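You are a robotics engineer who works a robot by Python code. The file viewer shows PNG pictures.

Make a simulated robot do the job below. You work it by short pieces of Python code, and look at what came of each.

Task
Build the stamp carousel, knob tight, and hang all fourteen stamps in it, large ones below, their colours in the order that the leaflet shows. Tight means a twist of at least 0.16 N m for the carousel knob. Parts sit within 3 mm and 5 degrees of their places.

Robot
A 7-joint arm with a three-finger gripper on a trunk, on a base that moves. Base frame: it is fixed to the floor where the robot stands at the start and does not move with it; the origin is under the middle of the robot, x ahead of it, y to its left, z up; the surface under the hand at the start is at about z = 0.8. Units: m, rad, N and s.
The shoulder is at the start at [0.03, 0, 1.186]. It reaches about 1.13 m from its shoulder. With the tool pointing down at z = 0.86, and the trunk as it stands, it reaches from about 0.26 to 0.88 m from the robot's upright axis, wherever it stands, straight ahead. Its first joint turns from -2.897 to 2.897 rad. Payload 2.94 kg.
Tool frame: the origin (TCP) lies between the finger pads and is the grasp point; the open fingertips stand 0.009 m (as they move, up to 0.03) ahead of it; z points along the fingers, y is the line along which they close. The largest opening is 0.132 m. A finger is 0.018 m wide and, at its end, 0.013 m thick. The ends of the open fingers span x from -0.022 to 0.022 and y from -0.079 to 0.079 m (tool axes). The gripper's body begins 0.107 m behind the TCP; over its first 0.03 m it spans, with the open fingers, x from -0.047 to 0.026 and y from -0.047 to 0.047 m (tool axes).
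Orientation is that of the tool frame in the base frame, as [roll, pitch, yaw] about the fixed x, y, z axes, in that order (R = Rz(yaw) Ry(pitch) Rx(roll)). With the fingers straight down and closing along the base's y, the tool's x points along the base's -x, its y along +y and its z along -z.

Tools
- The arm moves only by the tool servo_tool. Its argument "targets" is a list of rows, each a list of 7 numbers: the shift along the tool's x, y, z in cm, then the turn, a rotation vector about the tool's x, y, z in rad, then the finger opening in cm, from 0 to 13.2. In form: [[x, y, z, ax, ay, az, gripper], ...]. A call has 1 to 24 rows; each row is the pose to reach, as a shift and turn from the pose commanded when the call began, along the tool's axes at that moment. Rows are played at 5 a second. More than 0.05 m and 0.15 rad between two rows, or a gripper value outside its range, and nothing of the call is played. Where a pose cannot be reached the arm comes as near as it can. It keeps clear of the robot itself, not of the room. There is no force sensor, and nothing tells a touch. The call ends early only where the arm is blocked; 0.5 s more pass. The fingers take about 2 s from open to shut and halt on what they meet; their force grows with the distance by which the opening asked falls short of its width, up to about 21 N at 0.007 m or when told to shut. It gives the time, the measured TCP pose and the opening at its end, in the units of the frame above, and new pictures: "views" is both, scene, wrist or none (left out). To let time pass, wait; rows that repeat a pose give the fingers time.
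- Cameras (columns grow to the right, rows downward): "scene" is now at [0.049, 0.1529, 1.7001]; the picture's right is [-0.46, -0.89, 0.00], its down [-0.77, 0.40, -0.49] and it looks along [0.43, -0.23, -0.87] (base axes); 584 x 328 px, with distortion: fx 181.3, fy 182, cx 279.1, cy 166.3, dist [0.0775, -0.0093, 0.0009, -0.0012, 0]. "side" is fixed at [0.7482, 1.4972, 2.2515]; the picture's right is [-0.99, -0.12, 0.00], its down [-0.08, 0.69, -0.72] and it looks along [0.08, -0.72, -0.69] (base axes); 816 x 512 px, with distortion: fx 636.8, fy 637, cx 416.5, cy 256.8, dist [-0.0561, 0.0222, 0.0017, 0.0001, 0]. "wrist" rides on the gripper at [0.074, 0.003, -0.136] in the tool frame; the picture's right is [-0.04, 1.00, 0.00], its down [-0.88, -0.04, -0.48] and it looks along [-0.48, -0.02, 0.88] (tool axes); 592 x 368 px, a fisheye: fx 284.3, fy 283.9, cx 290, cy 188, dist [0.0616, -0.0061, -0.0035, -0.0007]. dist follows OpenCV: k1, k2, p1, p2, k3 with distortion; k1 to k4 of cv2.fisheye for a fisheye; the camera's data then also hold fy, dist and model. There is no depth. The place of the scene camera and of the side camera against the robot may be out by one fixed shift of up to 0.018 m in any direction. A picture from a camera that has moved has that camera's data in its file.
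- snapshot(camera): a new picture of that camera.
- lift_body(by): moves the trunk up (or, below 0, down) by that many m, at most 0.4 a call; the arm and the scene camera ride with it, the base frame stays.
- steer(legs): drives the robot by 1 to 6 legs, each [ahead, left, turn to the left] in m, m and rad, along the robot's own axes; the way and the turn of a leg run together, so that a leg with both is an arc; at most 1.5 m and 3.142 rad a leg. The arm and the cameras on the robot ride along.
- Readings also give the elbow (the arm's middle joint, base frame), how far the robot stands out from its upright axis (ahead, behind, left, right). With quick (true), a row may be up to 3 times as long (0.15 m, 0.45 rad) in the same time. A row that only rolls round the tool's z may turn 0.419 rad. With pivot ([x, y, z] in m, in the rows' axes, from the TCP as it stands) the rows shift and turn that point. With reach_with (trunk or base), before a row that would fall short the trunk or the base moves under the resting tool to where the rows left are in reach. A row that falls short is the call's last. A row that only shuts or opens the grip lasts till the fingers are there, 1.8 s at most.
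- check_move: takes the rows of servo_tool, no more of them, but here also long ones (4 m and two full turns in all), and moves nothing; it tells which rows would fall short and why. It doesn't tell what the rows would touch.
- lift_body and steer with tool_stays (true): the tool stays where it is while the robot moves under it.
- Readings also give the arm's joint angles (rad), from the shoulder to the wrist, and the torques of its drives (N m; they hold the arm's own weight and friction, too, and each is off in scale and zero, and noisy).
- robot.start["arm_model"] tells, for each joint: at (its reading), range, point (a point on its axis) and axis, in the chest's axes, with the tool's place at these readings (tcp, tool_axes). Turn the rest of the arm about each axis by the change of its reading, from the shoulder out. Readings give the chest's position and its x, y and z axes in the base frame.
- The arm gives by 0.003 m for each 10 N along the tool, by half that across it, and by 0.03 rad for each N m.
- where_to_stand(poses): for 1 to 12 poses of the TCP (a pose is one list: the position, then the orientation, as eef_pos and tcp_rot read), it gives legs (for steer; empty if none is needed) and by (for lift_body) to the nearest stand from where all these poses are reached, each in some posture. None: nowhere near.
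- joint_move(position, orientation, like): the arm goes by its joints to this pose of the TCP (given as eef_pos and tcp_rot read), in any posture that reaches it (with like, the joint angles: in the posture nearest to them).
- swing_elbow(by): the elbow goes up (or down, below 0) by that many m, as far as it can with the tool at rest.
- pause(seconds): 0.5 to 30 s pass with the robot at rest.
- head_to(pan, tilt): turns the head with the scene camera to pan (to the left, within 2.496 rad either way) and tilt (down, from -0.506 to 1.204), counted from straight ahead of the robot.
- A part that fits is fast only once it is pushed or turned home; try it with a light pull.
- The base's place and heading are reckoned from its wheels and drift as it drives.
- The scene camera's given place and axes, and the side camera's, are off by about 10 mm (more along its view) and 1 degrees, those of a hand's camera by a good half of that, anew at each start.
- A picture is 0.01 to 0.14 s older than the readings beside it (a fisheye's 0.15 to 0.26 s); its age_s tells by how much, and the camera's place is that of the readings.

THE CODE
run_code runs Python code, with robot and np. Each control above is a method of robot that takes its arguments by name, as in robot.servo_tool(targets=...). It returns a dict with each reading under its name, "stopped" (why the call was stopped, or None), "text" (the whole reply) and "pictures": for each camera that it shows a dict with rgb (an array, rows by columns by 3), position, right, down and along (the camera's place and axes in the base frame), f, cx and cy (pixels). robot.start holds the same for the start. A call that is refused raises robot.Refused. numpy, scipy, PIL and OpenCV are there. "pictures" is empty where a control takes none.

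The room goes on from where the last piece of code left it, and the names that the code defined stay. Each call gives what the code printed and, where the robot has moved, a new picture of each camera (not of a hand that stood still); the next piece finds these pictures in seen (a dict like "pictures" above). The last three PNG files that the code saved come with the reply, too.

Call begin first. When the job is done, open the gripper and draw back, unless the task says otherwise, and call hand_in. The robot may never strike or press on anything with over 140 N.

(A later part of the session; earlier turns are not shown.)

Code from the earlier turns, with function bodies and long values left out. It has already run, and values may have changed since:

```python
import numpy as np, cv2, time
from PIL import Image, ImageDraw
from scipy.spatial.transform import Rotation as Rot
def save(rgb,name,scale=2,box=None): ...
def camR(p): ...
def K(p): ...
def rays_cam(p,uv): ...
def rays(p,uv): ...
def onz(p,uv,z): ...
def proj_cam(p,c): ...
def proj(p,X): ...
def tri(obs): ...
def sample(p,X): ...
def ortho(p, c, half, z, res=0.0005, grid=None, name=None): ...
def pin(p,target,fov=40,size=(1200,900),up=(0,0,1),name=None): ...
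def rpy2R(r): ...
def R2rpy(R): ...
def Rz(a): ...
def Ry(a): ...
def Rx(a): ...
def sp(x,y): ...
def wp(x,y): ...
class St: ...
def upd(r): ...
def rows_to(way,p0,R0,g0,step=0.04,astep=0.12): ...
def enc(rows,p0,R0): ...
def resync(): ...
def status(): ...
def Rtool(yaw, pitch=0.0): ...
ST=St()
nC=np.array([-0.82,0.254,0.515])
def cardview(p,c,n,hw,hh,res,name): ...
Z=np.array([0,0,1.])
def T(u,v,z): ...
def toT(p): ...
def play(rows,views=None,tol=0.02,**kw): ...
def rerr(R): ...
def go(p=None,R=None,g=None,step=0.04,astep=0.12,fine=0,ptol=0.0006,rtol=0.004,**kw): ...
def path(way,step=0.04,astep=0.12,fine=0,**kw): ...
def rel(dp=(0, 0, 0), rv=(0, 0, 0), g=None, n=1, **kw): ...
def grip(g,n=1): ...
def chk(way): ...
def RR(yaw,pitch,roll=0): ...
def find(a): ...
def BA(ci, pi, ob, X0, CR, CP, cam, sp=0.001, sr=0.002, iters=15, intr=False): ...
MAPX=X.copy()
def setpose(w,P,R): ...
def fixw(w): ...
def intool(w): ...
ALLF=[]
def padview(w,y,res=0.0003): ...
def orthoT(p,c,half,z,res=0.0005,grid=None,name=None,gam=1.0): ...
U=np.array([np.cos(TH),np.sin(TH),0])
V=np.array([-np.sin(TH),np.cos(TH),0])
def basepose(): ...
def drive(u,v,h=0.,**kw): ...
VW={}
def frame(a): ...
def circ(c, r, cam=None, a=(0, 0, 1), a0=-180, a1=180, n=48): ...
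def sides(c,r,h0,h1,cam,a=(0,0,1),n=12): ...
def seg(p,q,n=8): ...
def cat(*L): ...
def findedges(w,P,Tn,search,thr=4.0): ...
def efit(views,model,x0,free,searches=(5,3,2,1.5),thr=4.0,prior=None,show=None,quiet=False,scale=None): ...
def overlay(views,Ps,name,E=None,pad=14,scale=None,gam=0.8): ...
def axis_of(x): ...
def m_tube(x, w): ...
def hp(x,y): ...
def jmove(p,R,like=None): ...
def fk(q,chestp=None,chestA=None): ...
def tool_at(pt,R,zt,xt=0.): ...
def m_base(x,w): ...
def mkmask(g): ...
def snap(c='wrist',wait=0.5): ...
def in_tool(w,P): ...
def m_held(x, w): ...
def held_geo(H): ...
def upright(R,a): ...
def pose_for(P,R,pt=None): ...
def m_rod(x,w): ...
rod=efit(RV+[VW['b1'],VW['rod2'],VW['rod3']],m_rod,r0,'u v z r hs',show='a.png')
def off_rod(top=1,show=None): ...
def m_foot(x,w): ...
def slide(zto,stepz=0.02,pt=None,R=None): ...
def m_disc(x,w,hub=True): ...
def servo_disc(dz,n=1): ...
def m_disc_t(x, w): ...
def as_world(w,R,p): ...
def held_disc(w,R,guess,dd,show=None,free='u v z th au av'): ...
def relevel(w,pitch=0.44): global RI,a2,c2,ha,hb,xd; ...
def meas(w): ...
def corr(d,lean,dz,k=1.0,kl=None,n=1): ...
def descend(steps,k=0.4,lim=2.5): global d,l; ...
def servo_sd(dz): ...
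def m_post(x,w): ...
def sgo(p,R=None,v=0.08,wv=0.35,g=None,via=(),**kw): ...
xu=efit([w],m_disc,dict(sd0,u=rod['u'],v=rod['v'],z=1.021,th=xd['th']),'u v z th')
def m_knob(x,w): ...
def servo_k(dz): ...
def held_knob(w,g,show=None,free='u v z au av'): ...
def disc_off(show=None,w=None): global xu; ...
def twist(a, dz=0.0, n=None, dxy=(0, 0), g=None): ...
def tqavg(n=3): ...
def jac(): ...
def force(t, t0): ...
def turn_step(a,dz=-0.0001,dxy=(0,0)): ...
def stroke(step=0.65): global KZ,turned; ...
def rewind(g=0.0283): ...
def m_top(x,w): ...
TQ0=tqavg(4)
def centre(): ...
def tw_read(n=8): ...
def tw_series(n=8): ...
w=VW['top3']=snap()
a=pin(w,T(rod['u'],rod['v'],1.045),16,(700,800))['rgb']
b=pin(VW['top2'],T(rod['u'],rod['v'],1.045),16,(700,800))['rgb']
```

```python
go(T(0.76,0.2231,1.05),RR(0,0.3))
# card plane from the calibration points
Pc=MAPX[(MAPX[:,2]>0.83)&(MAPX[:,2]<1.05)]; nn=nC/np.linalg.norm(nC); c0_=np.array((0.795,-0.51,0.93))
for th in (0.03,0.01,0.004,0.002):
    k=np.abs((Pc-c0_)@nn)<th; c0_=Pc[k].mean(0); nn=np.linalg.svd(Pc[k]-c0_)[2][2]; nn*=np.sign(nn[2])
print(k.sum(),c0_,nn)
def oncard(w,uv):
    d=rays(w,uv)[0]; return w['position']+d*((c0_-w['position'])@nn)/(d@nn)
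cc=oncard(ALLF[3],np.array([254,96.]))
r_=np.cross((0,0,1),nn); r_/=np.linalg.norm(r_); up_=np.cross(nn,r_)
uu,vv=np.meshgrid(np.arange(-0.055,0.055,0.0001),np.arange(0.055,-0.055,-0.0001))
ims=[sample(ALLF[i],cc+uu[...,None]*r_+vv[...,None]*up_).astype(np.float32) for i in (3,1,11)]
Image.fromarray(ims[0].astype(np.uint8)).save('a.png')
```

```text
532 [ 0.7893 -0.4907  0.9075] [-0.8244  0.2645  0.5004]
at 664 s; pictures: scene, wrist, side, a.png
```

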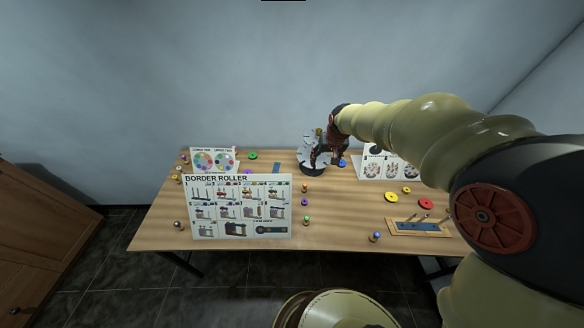

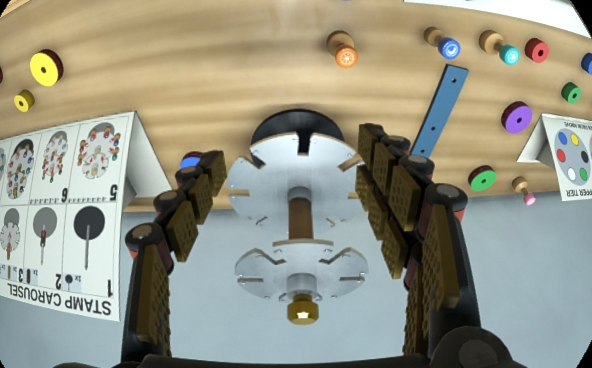

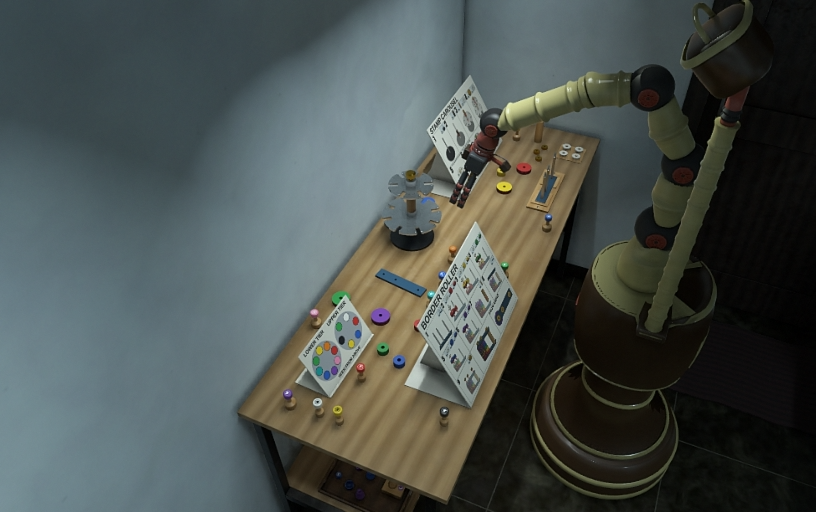

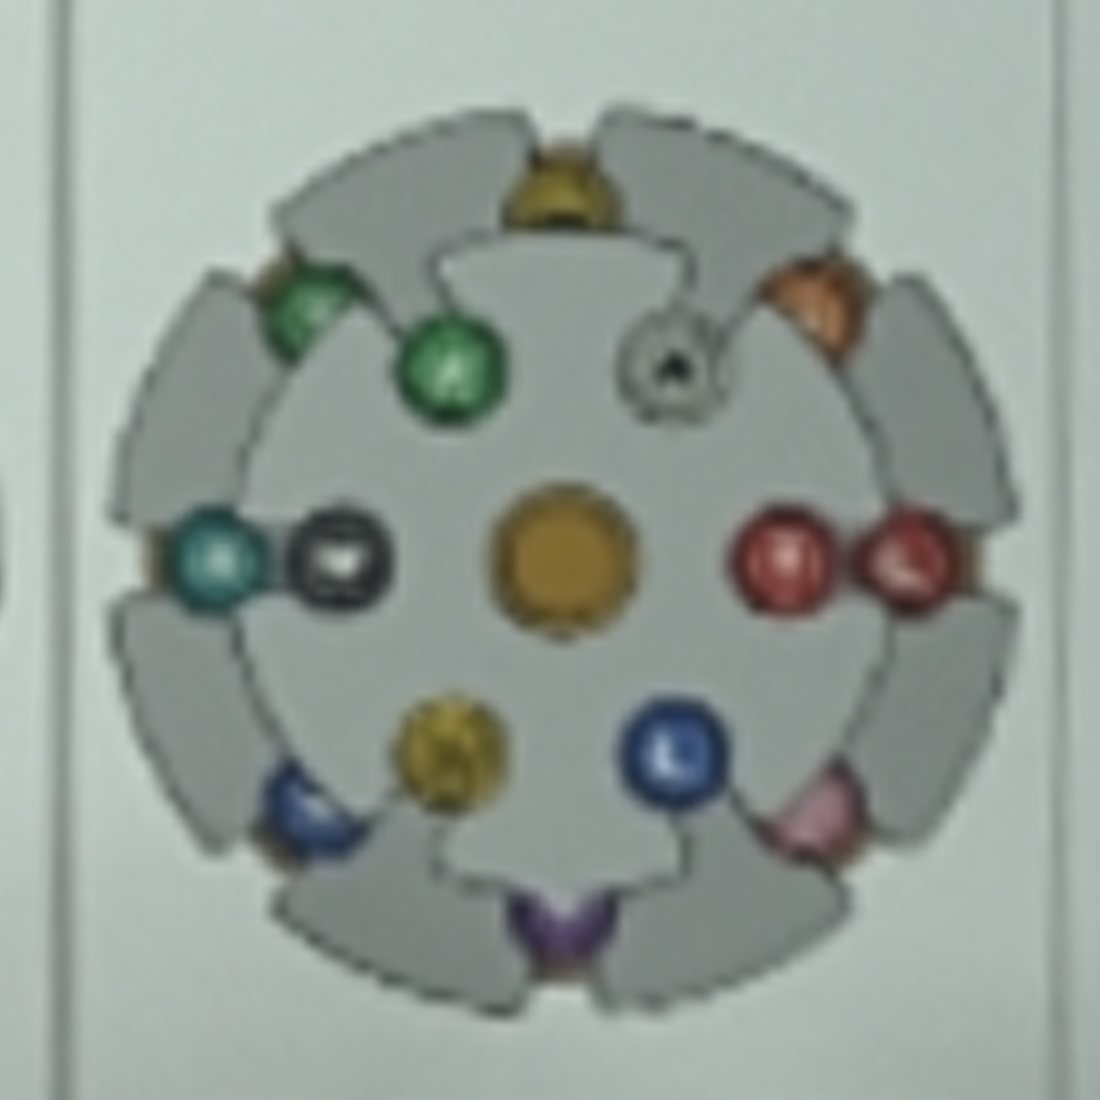

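```python
def m_stamp(x,w):
    # u,v,z: centre of the foot's underside
    cam=w['position']; a=axis_of(x); c=T(x['u'],x['v'],x['z']); d=cam-c-a*0.05; el=np.arctan2(d@a,np.linalg.norm(d-(d@a)*a))
    L=[circ(c+a*x['hh0'],x['rh'],cam,a,-85,85,14), sides(c,x['rh'],x['hh0']+0.002,x['hh1']-0.002,cam,a,4)]
    # far outline of the rounded top
    rr=x['H']-x['hh1']; L.append(circ(c+a*(x['hh1']+rr*np.cos(el)),x['rh']-rr+rr*np.sin(el),cam,a,115,245,14))
    if x.get('foot',1): L+=[circ(c,x['rf'],cam,a,-80,80,14),sides(c,x['rf'],0.002,x['hf']-0.002,cam,a,4)]
    lo=x['hf']+0.006; hi=x['hh0']-(x['rh'])*np.tan(el)-0.001
    if x.get('neck',0): L.append(sides(c,x['rn'],x['n0'],x['n1'],cam,a,5))
    return cat(*L)
SL=dict(u=0.774,v=0.293,z=0.7995,hh0=0.044,hh1=0.057,H=0.060,rh=0.012,rf=0.016,hf=0.016,rn=0.005,n0=0.026,n1=0.034)
c_=toT(onz(VW['d3'],wp(860,587),0.86)); print(c_)
x=efit([VW['d3']],m_stamp,dict(SL,u=c_[0],v=c_[1],neck=1),'u v hh0 H rh rf rn',searches=(5,3,2),show='a.png')
x=efit([VW['d3'],VW['d2']],m_stamp,dict(x),'u v hh0 H rh rf rn z',searches=(3,2))
c_=toT(onz(VW['l3'],wp(556,781),0.86)); print(c_)
x=efit([VW['l3']],m_stamp,dict(SL,u=c_[0],v=c_[1],neck=1,rf=0.012),'u v hh0 H rh rf rn',searches=(5,3,2),show='b.png')
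w=VW['left_hi']
for n,q in dict(red_s=(748,287),yellow_s=(946,265),white=(943,340),purple=(944,434),pink=(630,528),teal=(319,246),blue_s=(232,267),orange=(139,305)).items(): print(n,toT(onz(w,wp(*q),0.858)))
w=VW['mid_hi']; orthoT(w,(0.80,0.45),(0.3,0.6),0.858,0.0008,0.05,'c.png')
```

```text
[0.7683 0.28   0.86  ]
u=769.8(0.2) v=284.2(0.3) hh0=45.4(0.3) H=58.6(0.4) rh=11.7(0.1) rf=16.0(0.2) rn=5.2(0.1) | inl 67/68 med 0.14
u=769.0(0.4) v=282.8(0.8) hh0=45.2(0.3) H=58.1(0.5) rh=11.5(0.1) rf=15.8(0.2) rn=5.2(0.1) z=800.4(0.7) | inl 126/136 med 0.20
[0.8133 0.8051 0.86  ]
u=816.9(0.3) v=803.7(0.1) hh0=45.9(0.3) H=60.9(0.5) rh=11.7(0.1) rf=11.0(0.2) rn=5.4(0.1) | inl 67/68 med 0.11
red_s [0.8151 0.8047 0.858 ]
yellow_s [0.8037 0.9462 0.858 ]
white [0.8627 0.9484 0.858 ]
purple [0.9463 0.9571 0.858 ]
pink [1.0278 0.6909 0.858 ]
teal [0.7489 0.4883 0.858 ]
blue_s [0.7517 0.4007 0.858 ]
orange [0.7661 0.2816 0.858 ]
at 664 s; pictures: a.png, b.png, c.png
```

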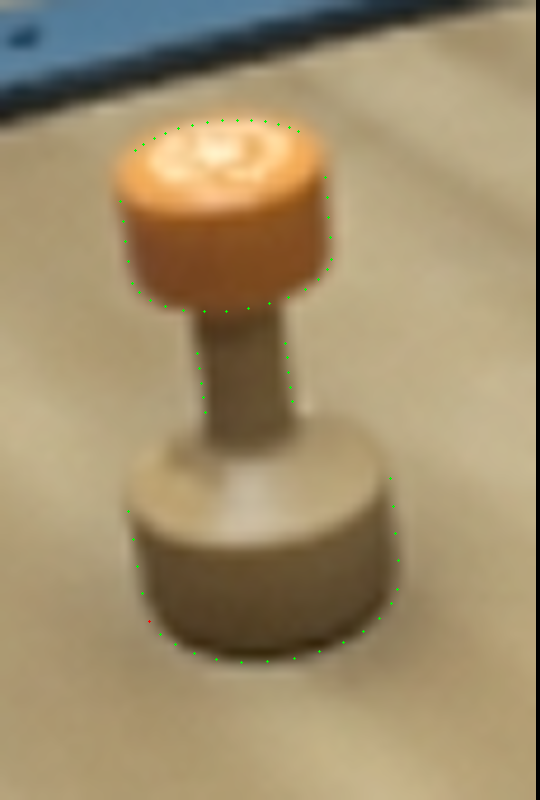

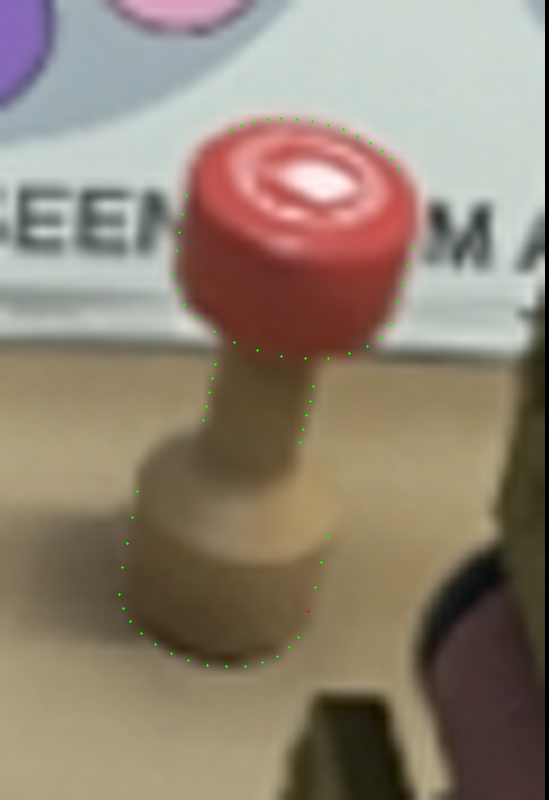

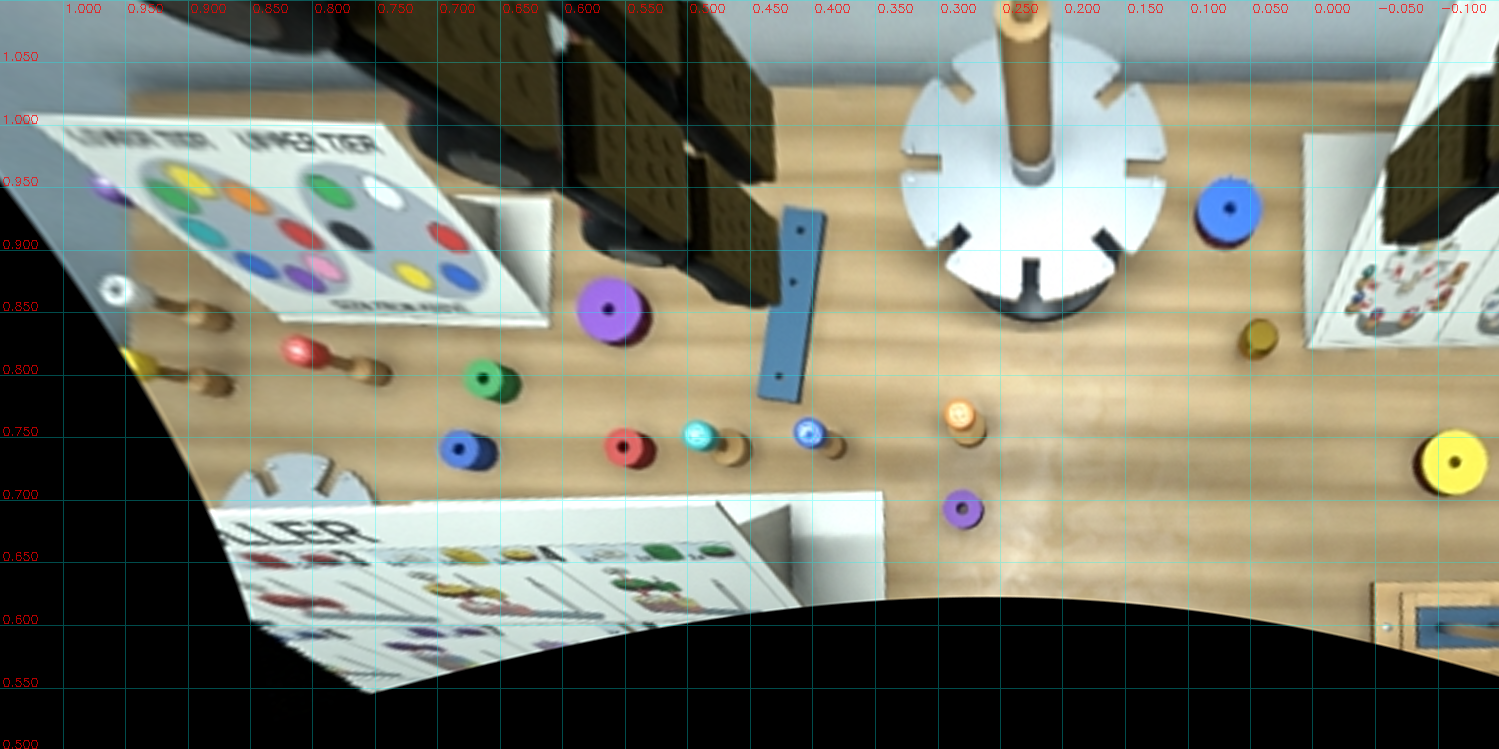

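```python
lib5=r'''
SL=dict(z=0.7998,hh0=0.0453,hh1=0.057,H=0.0595,rh=0.0117,rf=0.016,hf=0.016,rn=0.005,n0=0.024,n1=0.028)
SS=dict(SL,rf=0.011)
TIPZ=0.028; GH=0.0505; PL=0.24
def grads(w):
    if '_g' not in w:
        im=cv2.GaussianBlur(w['rgb'].astype(np.float32),(0,0),1.0)
        w['_g']=(cv2.Sobel(im,cv2.CV_32F,1,0,ksize=3)/8,cv2.Sobel(im,cv2.CV_32F,0,1,ksize=3)/8)
    return w['_g']
def escore(w,P,Tn,shifts=None,cap=14.):
    gx,gy=grads(w); shifts=np.zeros((1,3)) if shifts is None else shifts
    uv0=proj(w,P); t=proj(w,P+Tn*1e-4)-uv0; t/=np.linalg.norm(t,axis=1)[:,None]+1e-12
    uv=proj(w,(P[None]+shifts[:,None]).reshape(-1,3)).reshape(len(shifts),len(P),2).astype(np.float32)
    a=cv2.remap(gx,uv[...,0],uv[...,1],cv2.INTER_LINEAR); b=cv2.remap(gy,uv[...,0],uv[...,1],cv2.INTER_LINEAR)
    gn=np.sqrt(((-a*t[None,:,1,None]+b*t[None,:,0,None])**2).mean(2)); gt=np.sqrt(((a*t[None,:,0,None]+b*t[None,:,1,None])**2).mean(2))
    sc=np.minimum(np.maximum(gn-gt,0),cap)
    if w.get('mask') is not None: sc=sc*(cv2.remap(w['mask'],uv[...,0],uv[...,1],cv2.INTER_NEAREST)>0)
    return sc.mean(1)
def coarse(w,model,x,rad=0.02,st=0.0012):
    g=np.arange(-rad,rad+1e-9,st); A,B=[q.ravel() for q in np.meshgrid(g,g)]
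    sc=escore(w,*model(x,w),A[:,None]*U+B[:,None]*V); k=sc.argmax()
    return dict(x,u=x['u']+A[k],v=x['v']+B[k]),sc[k]
def find_stamp(w,S,u,v,rad=0.02,show=None):
    x=dict(S,u=u,v=v); sc=0
    if rad: x,sc=coarse(w,m_stamp,x,rad)
    x=efit([w],m_stamp,x,'u v',searches=(3,2,1.5),quiet=True,show=show)
    return x
def gpoint(x): return T(x['u'],x['v'],x['z']+GH)
TIP=np.array([0,0,TIPZ])
def head_rgb(w,x):
    P=circ(T(x['u'],x['v'],x['z']+0.051),0.0117,w['position'],Z,-40,40,5)[0]; uv=proj(w,P).round().astype(int)
    return w['rgb'][uv[:,1],uv[:,0]].mean(0).round()
def approach(S,u,v,R,h=0.05,rad=0.02,g=0.042,show='a.png'):
    x=dict(S,u=u,v=v)
    sgo(gpoint(x)+Z*h-R@TIP,R,v=0.12,wv=0.42,g=g); w=snap()
    x=find_stamp(w,S,u,v,rad); y=efit([w],m_stamp,x,'u v rf',searches=(3,2,1.5),quiet=True,show=show)
    print('stamp at %.1f %.1f'%(x['u']*1e3,x['v']*1e3),'inl %d/%d'%(x['_n'],x['_N']),'foot r %.1f'%(y['rf']*1e3),'rgb',head_rgb(w,x))
    return x
def held_stamp(w,S,g,R,show=None,quiet=True):
    # returns the foot centre and the axis in the tool frame
    w2=as_world(w,R,np.zeros(3)); g=toT(R@g)
    def mm(x,w):
        a=axis_of(x); c=toT(T(x['gu'],x['gv'],x['gz'])-a*GH); return m_stamp(dict(x,u=c[0],v=c[1],z=c[2]),w)
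    x=efit([w2],mm,dict(S,gu=g[0],gv=g[1],gz=g[2],au=0,av=0),'gu gv gz au av',prior=dict(gz=0.0002,gu=0.001,gv=0.001,au=0.03,av=0.03),searches=(4,3,2,1.5),show=show,quiet=quiet)
    return R.T@T(x['gu'],x['gv'],x['gz']),R.T@axis_of(x),x
def pick(x,R,lift=0.06,show='b.png'):
    global HS
    S=x
    for dz in (0.018,0.0,0.0,0.0):
        w=snap(); x=find_stamp(w,S,x['u'],x['v'],0.004)
        rv=Rot.from_matrix(R@w['cR'].T).as_rotvec()*0.6
        d=gpoint(x)+Z*dz-(w['cp']+w['cR']@TIP)
        print('  to go',np.round(toT(d)*1e3,1),'inl %d/%d'%(x['_n'],x['_N']))
        if x['_n']<0.45*x['_N']: overlay([w],[m_stamp(x,w)[0]],'c.png'); raise RuntimeError('poor fit')
        if np.abs(d).max()<0.0009: break
        rel(d-np.cross(rv,ST.R@TIP),rv,n=int(np.ceil(np.linalg.norm(d)/0.012)))
    else:
        w=snap(); x=find_stamp(w,S,x['u'],x['v'],0.003)
    g=in_tool(w,gpoint(x)); wd=grip(0.0)
    if not 0.019<wd<0.026: raise RuntimeError('grip width %.4f'%wd)
    rel(Z*0.012,n=2); w=snap()
    g1,a,y=held_stamp(w,S,g,R,show)
    HS=dict(S=S,g=g1,a=a,R=R)
    print('  width',wd,'grip point',np.round(g*1e3,1),'->',np.round(g1*1e3,1),'lean %.0f %.0f mrad'%(y['au']*1e3,y['av']*1e3),'inl %d/%d'%(y['_n'],y['_N']))
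    if lift: sgo(ST.p+Z*lift,R,v=0.1)
'''
open('lib5.py','w').write(lib5); exec(lib5)
go(T(0.74,0.24,1.0),RR(0,PL),g=0.042)
Rp=RR(0.3,PL)
x=approach(SL,0.768,0.283,Rp)
```

```text
stamp at 766.3 284.1 inl 48/58 foot r 15.5 rgb [116.  67.  32.]
at 667 s; pictures: scene, wrist, side, a.png
```

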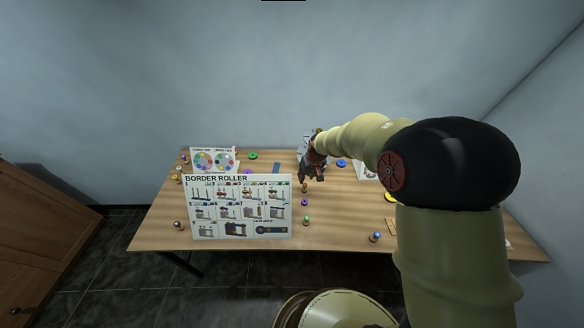

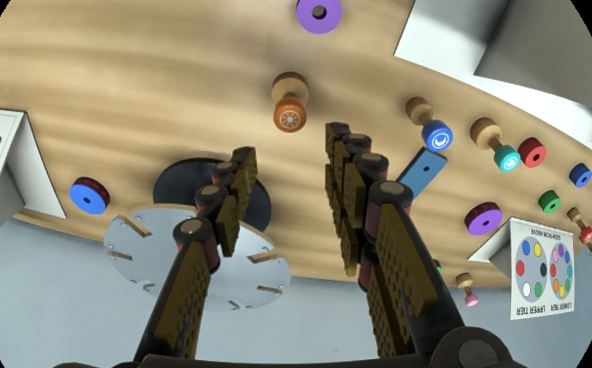

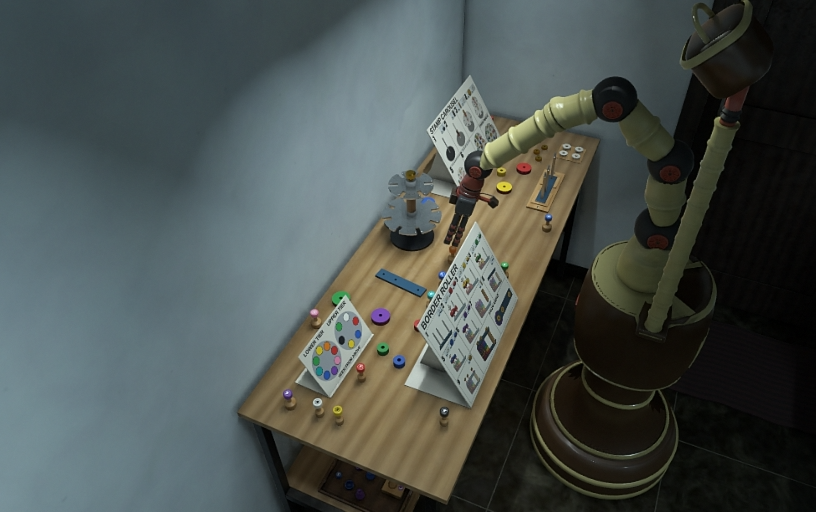

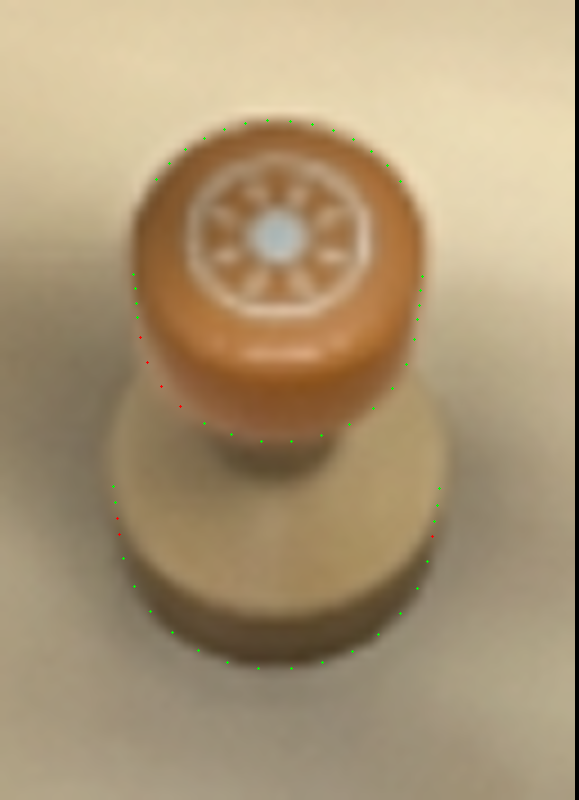

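```python
_ms=m_stamp
def m_stamp(x,w):
    a=axis_of(x); c=T(x['u'],x['v'],x['z'])
    if not x.get('foot',1): return _ms(x,w)
    return cat(_ms(x,w),circ(c+a*x['hf'],x['rf'],w['position'],a,-70,70,10))
w=snap(wait=0); y=efit([w],m_stamp,x,'u v hf rf H')
SL['hf']=SS['hf']=x['hf']=y['hf']
pick(x,Rp,lift=0.04)
```

```text
u=766.1(0.1) v=284.0(0.1) hf=14.9(0.5) rf=15.4(0.1) H=60.6(0.9) | inl 61/68 med 0.14
  to go [ -3.3  -1.5 -32.2] inl 56/68
  to go [  2.9   0.1 -19.7] inl 58/68
  to go [-1.7 -1.9  0.1] inl 55/68
  to go [ 1.2  0.4 -1.4] inl 55/68
  width 0.0236 grip point [-0.4  0.5 27.3] -> [ 0.   0.1 27.2] lean -5 -15 mrad inl 46/68
at 677 s; pictures: scene, wrist, side, b.png
```

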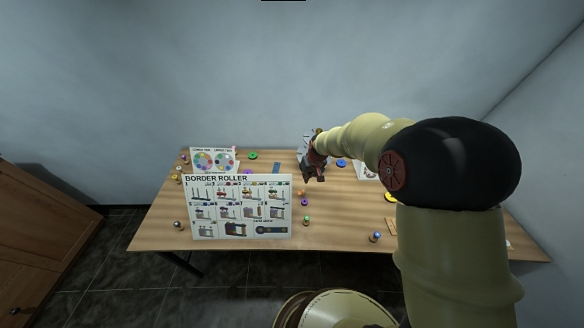

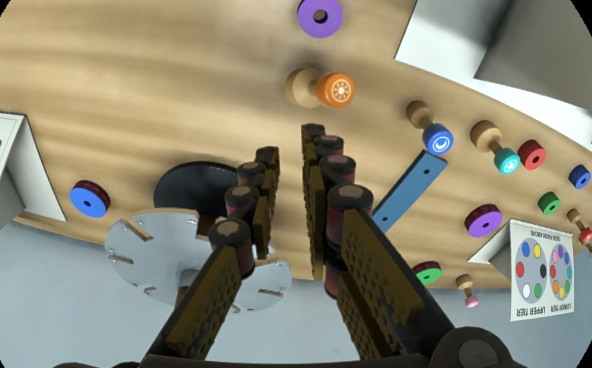

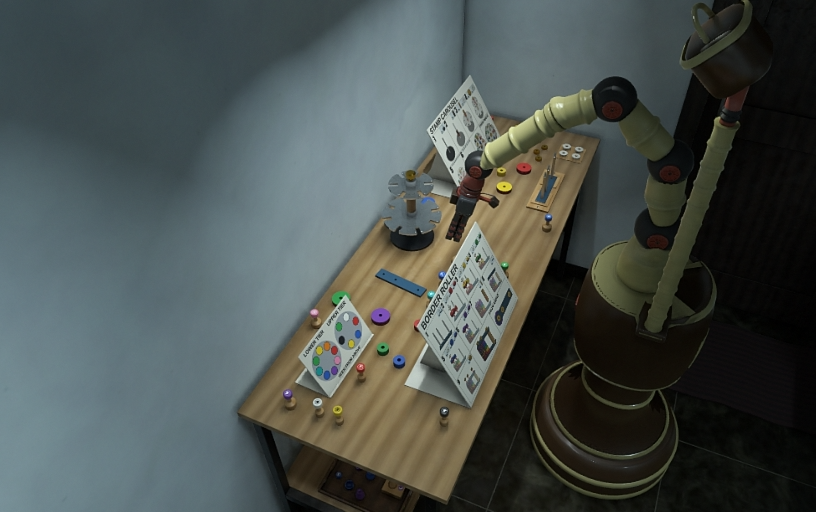

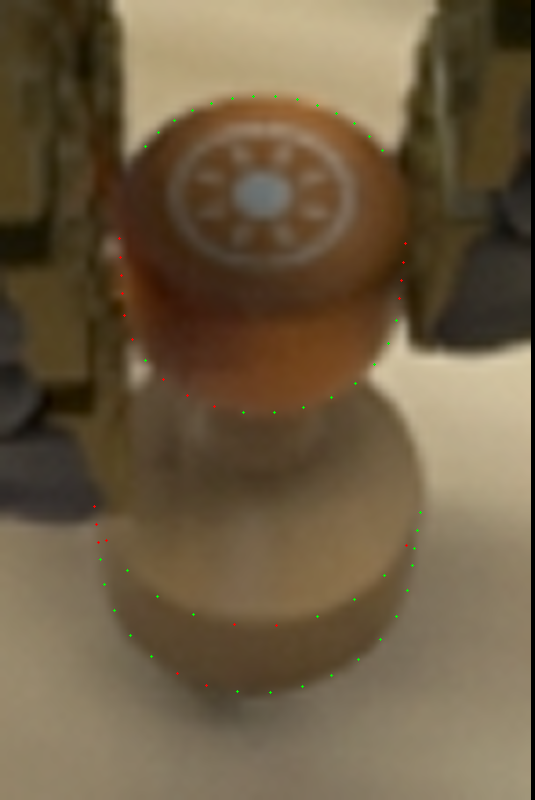

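```python
w=snap(wait=1.5); status(); save(w['rgb'],'a.png',2.5)
sd=snap('side',0); save(sd['rgb'],'b.png',8,(410,210,520,300))
```

```text
t 678.6 p [0.811  0.0322 0.9268] err mm [ 0.5 -0.7 -2.3] rot err [ 0.0016  0.004  -0.0027] w 0.0 
 q [-0.127, 0.096, 0.564, 1.686, 0.07, 0.56, -0.208] tq [1.58, -22.62, -22.92, -12.63, 0.06, -0.53, -0.11] 
 base [0.2082, 0.1292, -0.296] trunk [-0.14, 0.4] elbow [0.4235, 0.0883, 1.4496]
at 679 s; pictures: scene, wrist, side, a.png, b.png
```

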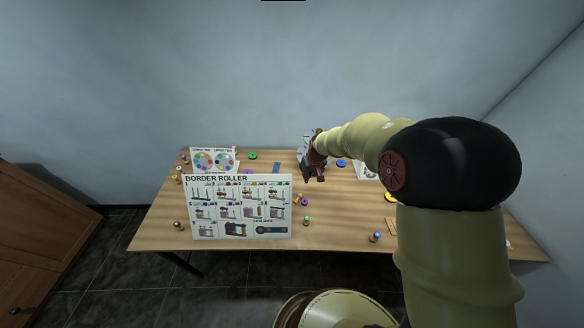

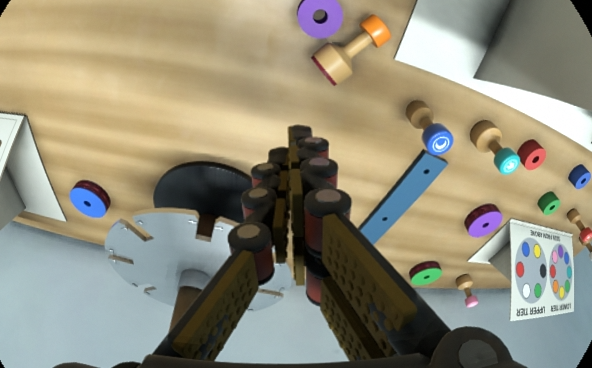

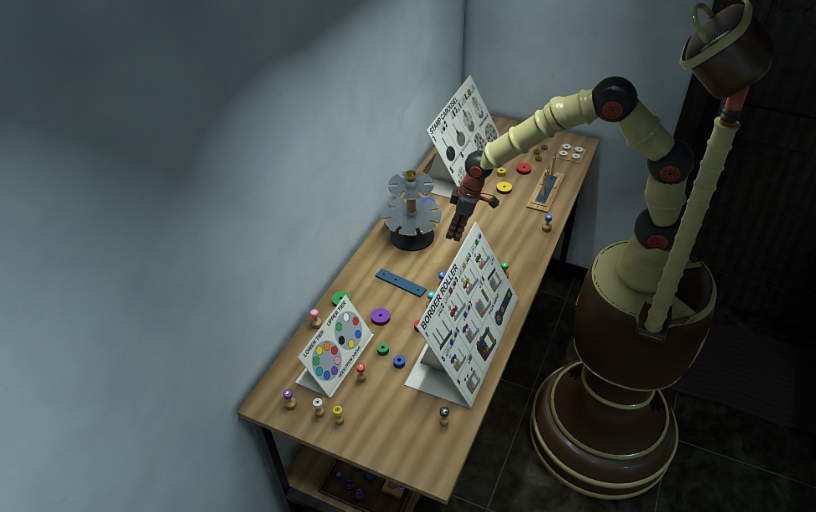

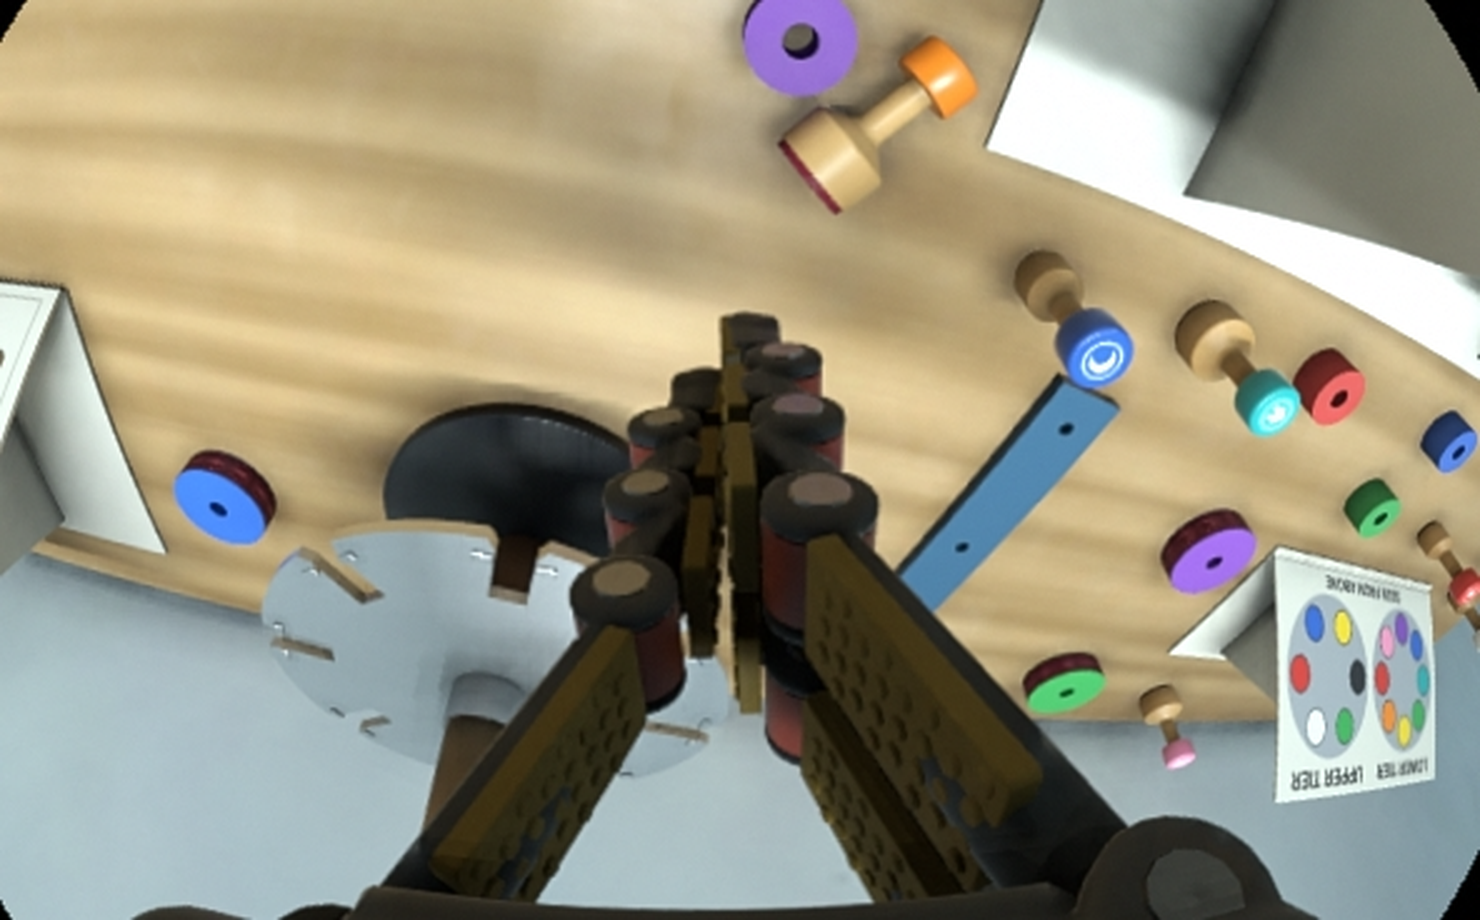

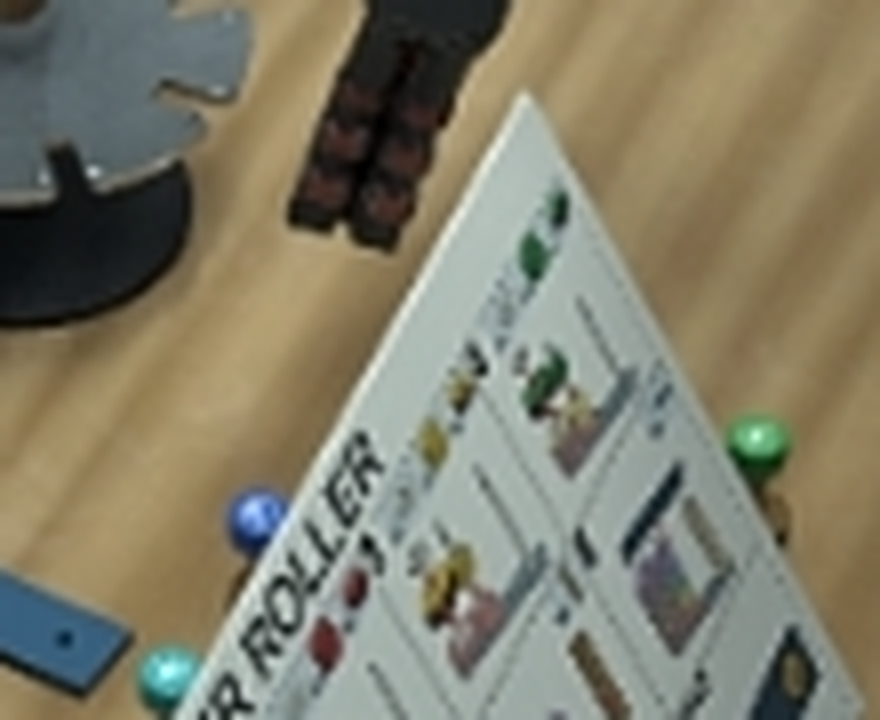

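```python
grip(0.085)
go(T(0.755,0.28,0.96),RR(0.2,0.05)); w=VW['ly0']=snap()
def m_lying(x,w):
    cam=w['position']; psi=x['psi']*100; S=x; sl=np.arctan2(S['rf']-S['rh'],0.055)
    a=(U*np.cos(psi)+V*np.sin(psi))*np.cos(sl)-Z*np.sin(sl); c=T(x['u'],x['v'],x['z']+S['rf']*np.cos(sl))
    e=np.cross(Z,a); e/=np.linalg.norm(e); n=np.cross(a,e)
    def sd(r,h0,h1,k):
        d=cam-c; b=np.arctan2(d@n,d@e); al=np.arccos(r/np.hypot(d@e,d@n)); h=np.linspace(h0,h1,k)[:,None]
        return np.vstack([c+r*(np.cos(b+s*al)*e+np.sin(b+s*al)*n)+h*a for s in (1,-1)]),np.tile(a,(2*k,1))
    def arc(r,h,k):
        d=cam-c; b=np.arctan2(d@n,d@e); t=b+np.linspace(-1.1,1.1,k); return c+a*h+r*(np.cos(t)[:,None]*e+np.sin(t)[:,None]*n),-np.sin(t)[:,None]*e+np.cos(t)[:,None]*n
    return cat(sd(S['rf'],0.003,S['hf']-0.001,6),sd(S['rh'],S['hh0']+0.002,S['hh1']-0.002,5),sd(0.005,0.025,0.041,6),arc(S['rh'],S['hh0'],8),arc(S['rf'],S['hf'],8))
orthoT(w,(0.72,0.31),(0.09,0.11),0.815,0.0002,0.01,'a.png')
```

```text
at 681 s; pictures: scene, wrist, side, a.png
```

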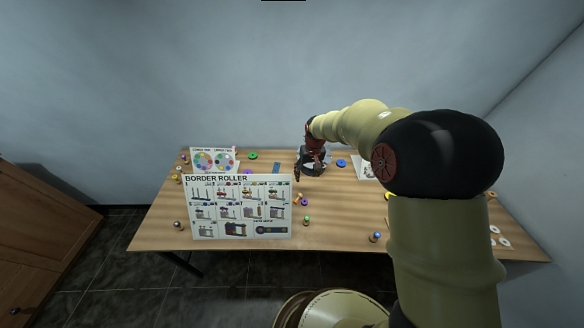

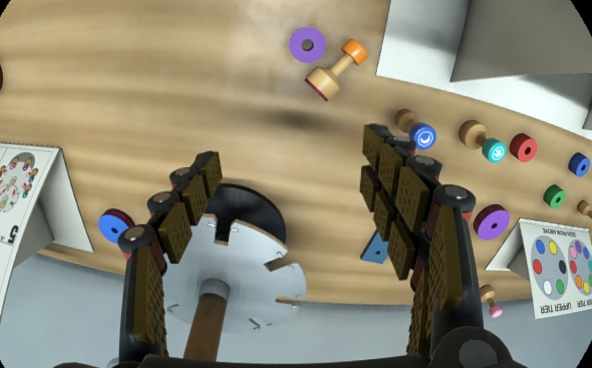

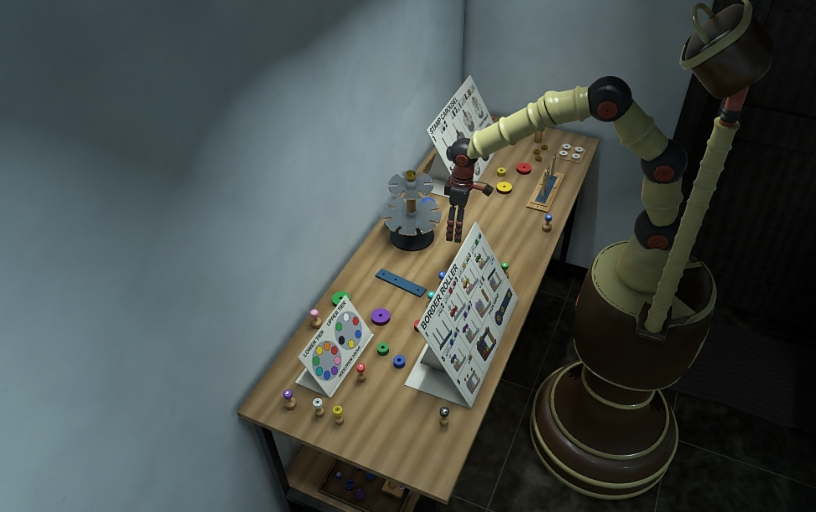

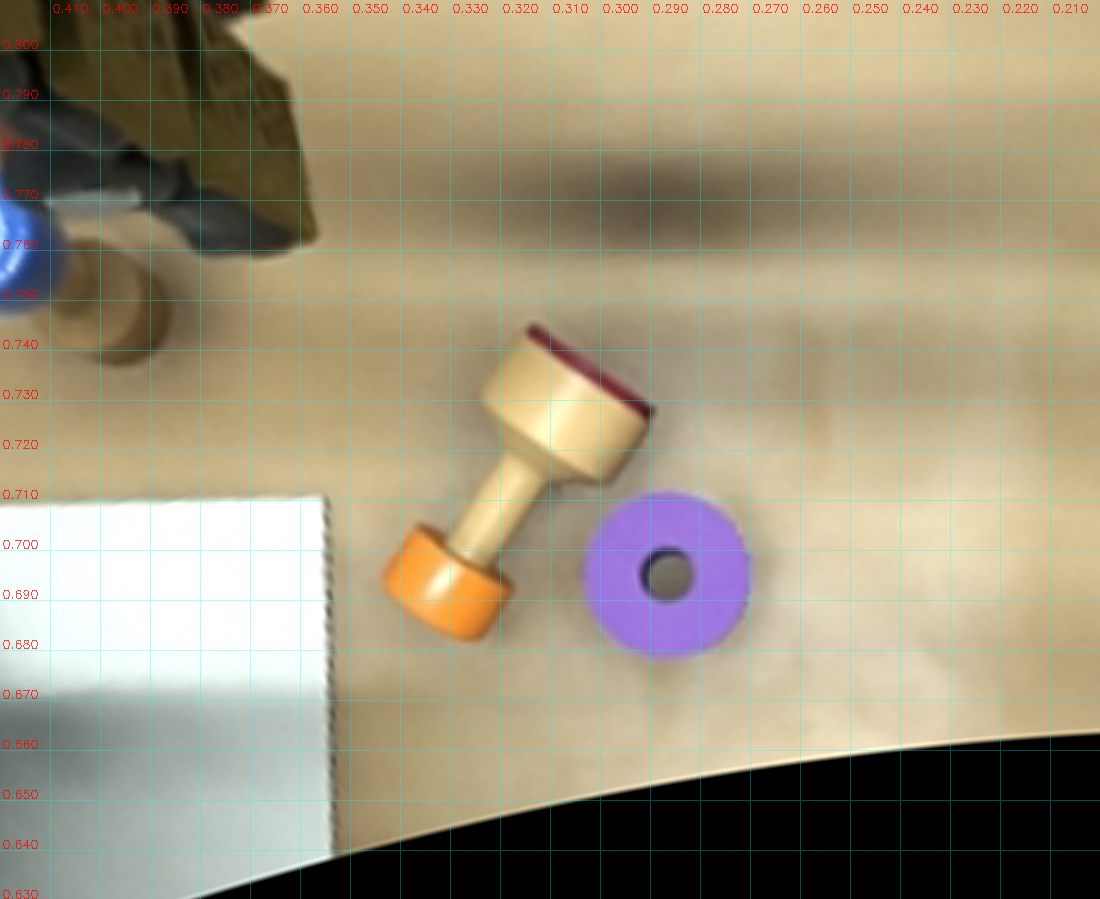

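```python
ly=efit([w],m_lying,dict(SL,u=0.737,v=0.3015,psi=2.555/100,hf=0.017,rf=0.0155),'u v psi hf hh0 rf rh',show='a.png')
def ly_pt(x,h):
    psi=x['psi']*100; sl=np.arctan2(x['rf']-x['rh'],0.055); a=(U*np.cos(psi)+V*np.sin(psi))*np.cos(sl)-Z*np.sin(sl)
    return T(x['u'],x['v'],x['z']+x['rf']*np.cos(sl))+a*h,a
hd=ly['psi']*100-np.pi/2; Rl=RR(hd,0.35); mid,_=ly_pt(ly,0.030); PT=np.array([0,0,0.0215])
print(toT(mid))
sgo(mid+Z*0.06-Rl@PT,Rl,g=0.076); w=snap(); status()
ly=efit([w],m_lying,ly,'u v psi',show='b.png')
sd=snap('side',0); save(sd['rgb'],'c.png',6,(410,140,560,300))
```

```text
u=723.8(14.5) v=309.1(10.1) psi=25.2(0.0) hf=3.4(17.7) hh0=31.0(17.8) rf=15.4(0.1) rh=11.9(0.1) | inl 41/50 med 0.16
[0.6995 0.3265 0.8133]
t 684.7 p [0.7602 0.0892 0.8931] err mm [ 0.1562 -2.0279 -0.3597] rot err [ 0.0001 -0.0011 -0.0011] w 0.076 
 q [-0.108, -0.037, 0.735, 1.778, 0.572, 0.485, -1.311] tq [1.67, -19.28, -22.28, -11.75, 0.35, -0.16, 0.05] 
 base [0.2082, 0.1292, -0.296] trunk [-0.14, 0.4] elbow [0.4007, 0.0894, 1.45]
u=723.5(0.1) v=309.3(0.1) psi=25.0(0.0) | inl 34/50 med 0.23
at 685 s; pictures: scene, wrist, side, a.png, b.png, c.png
```

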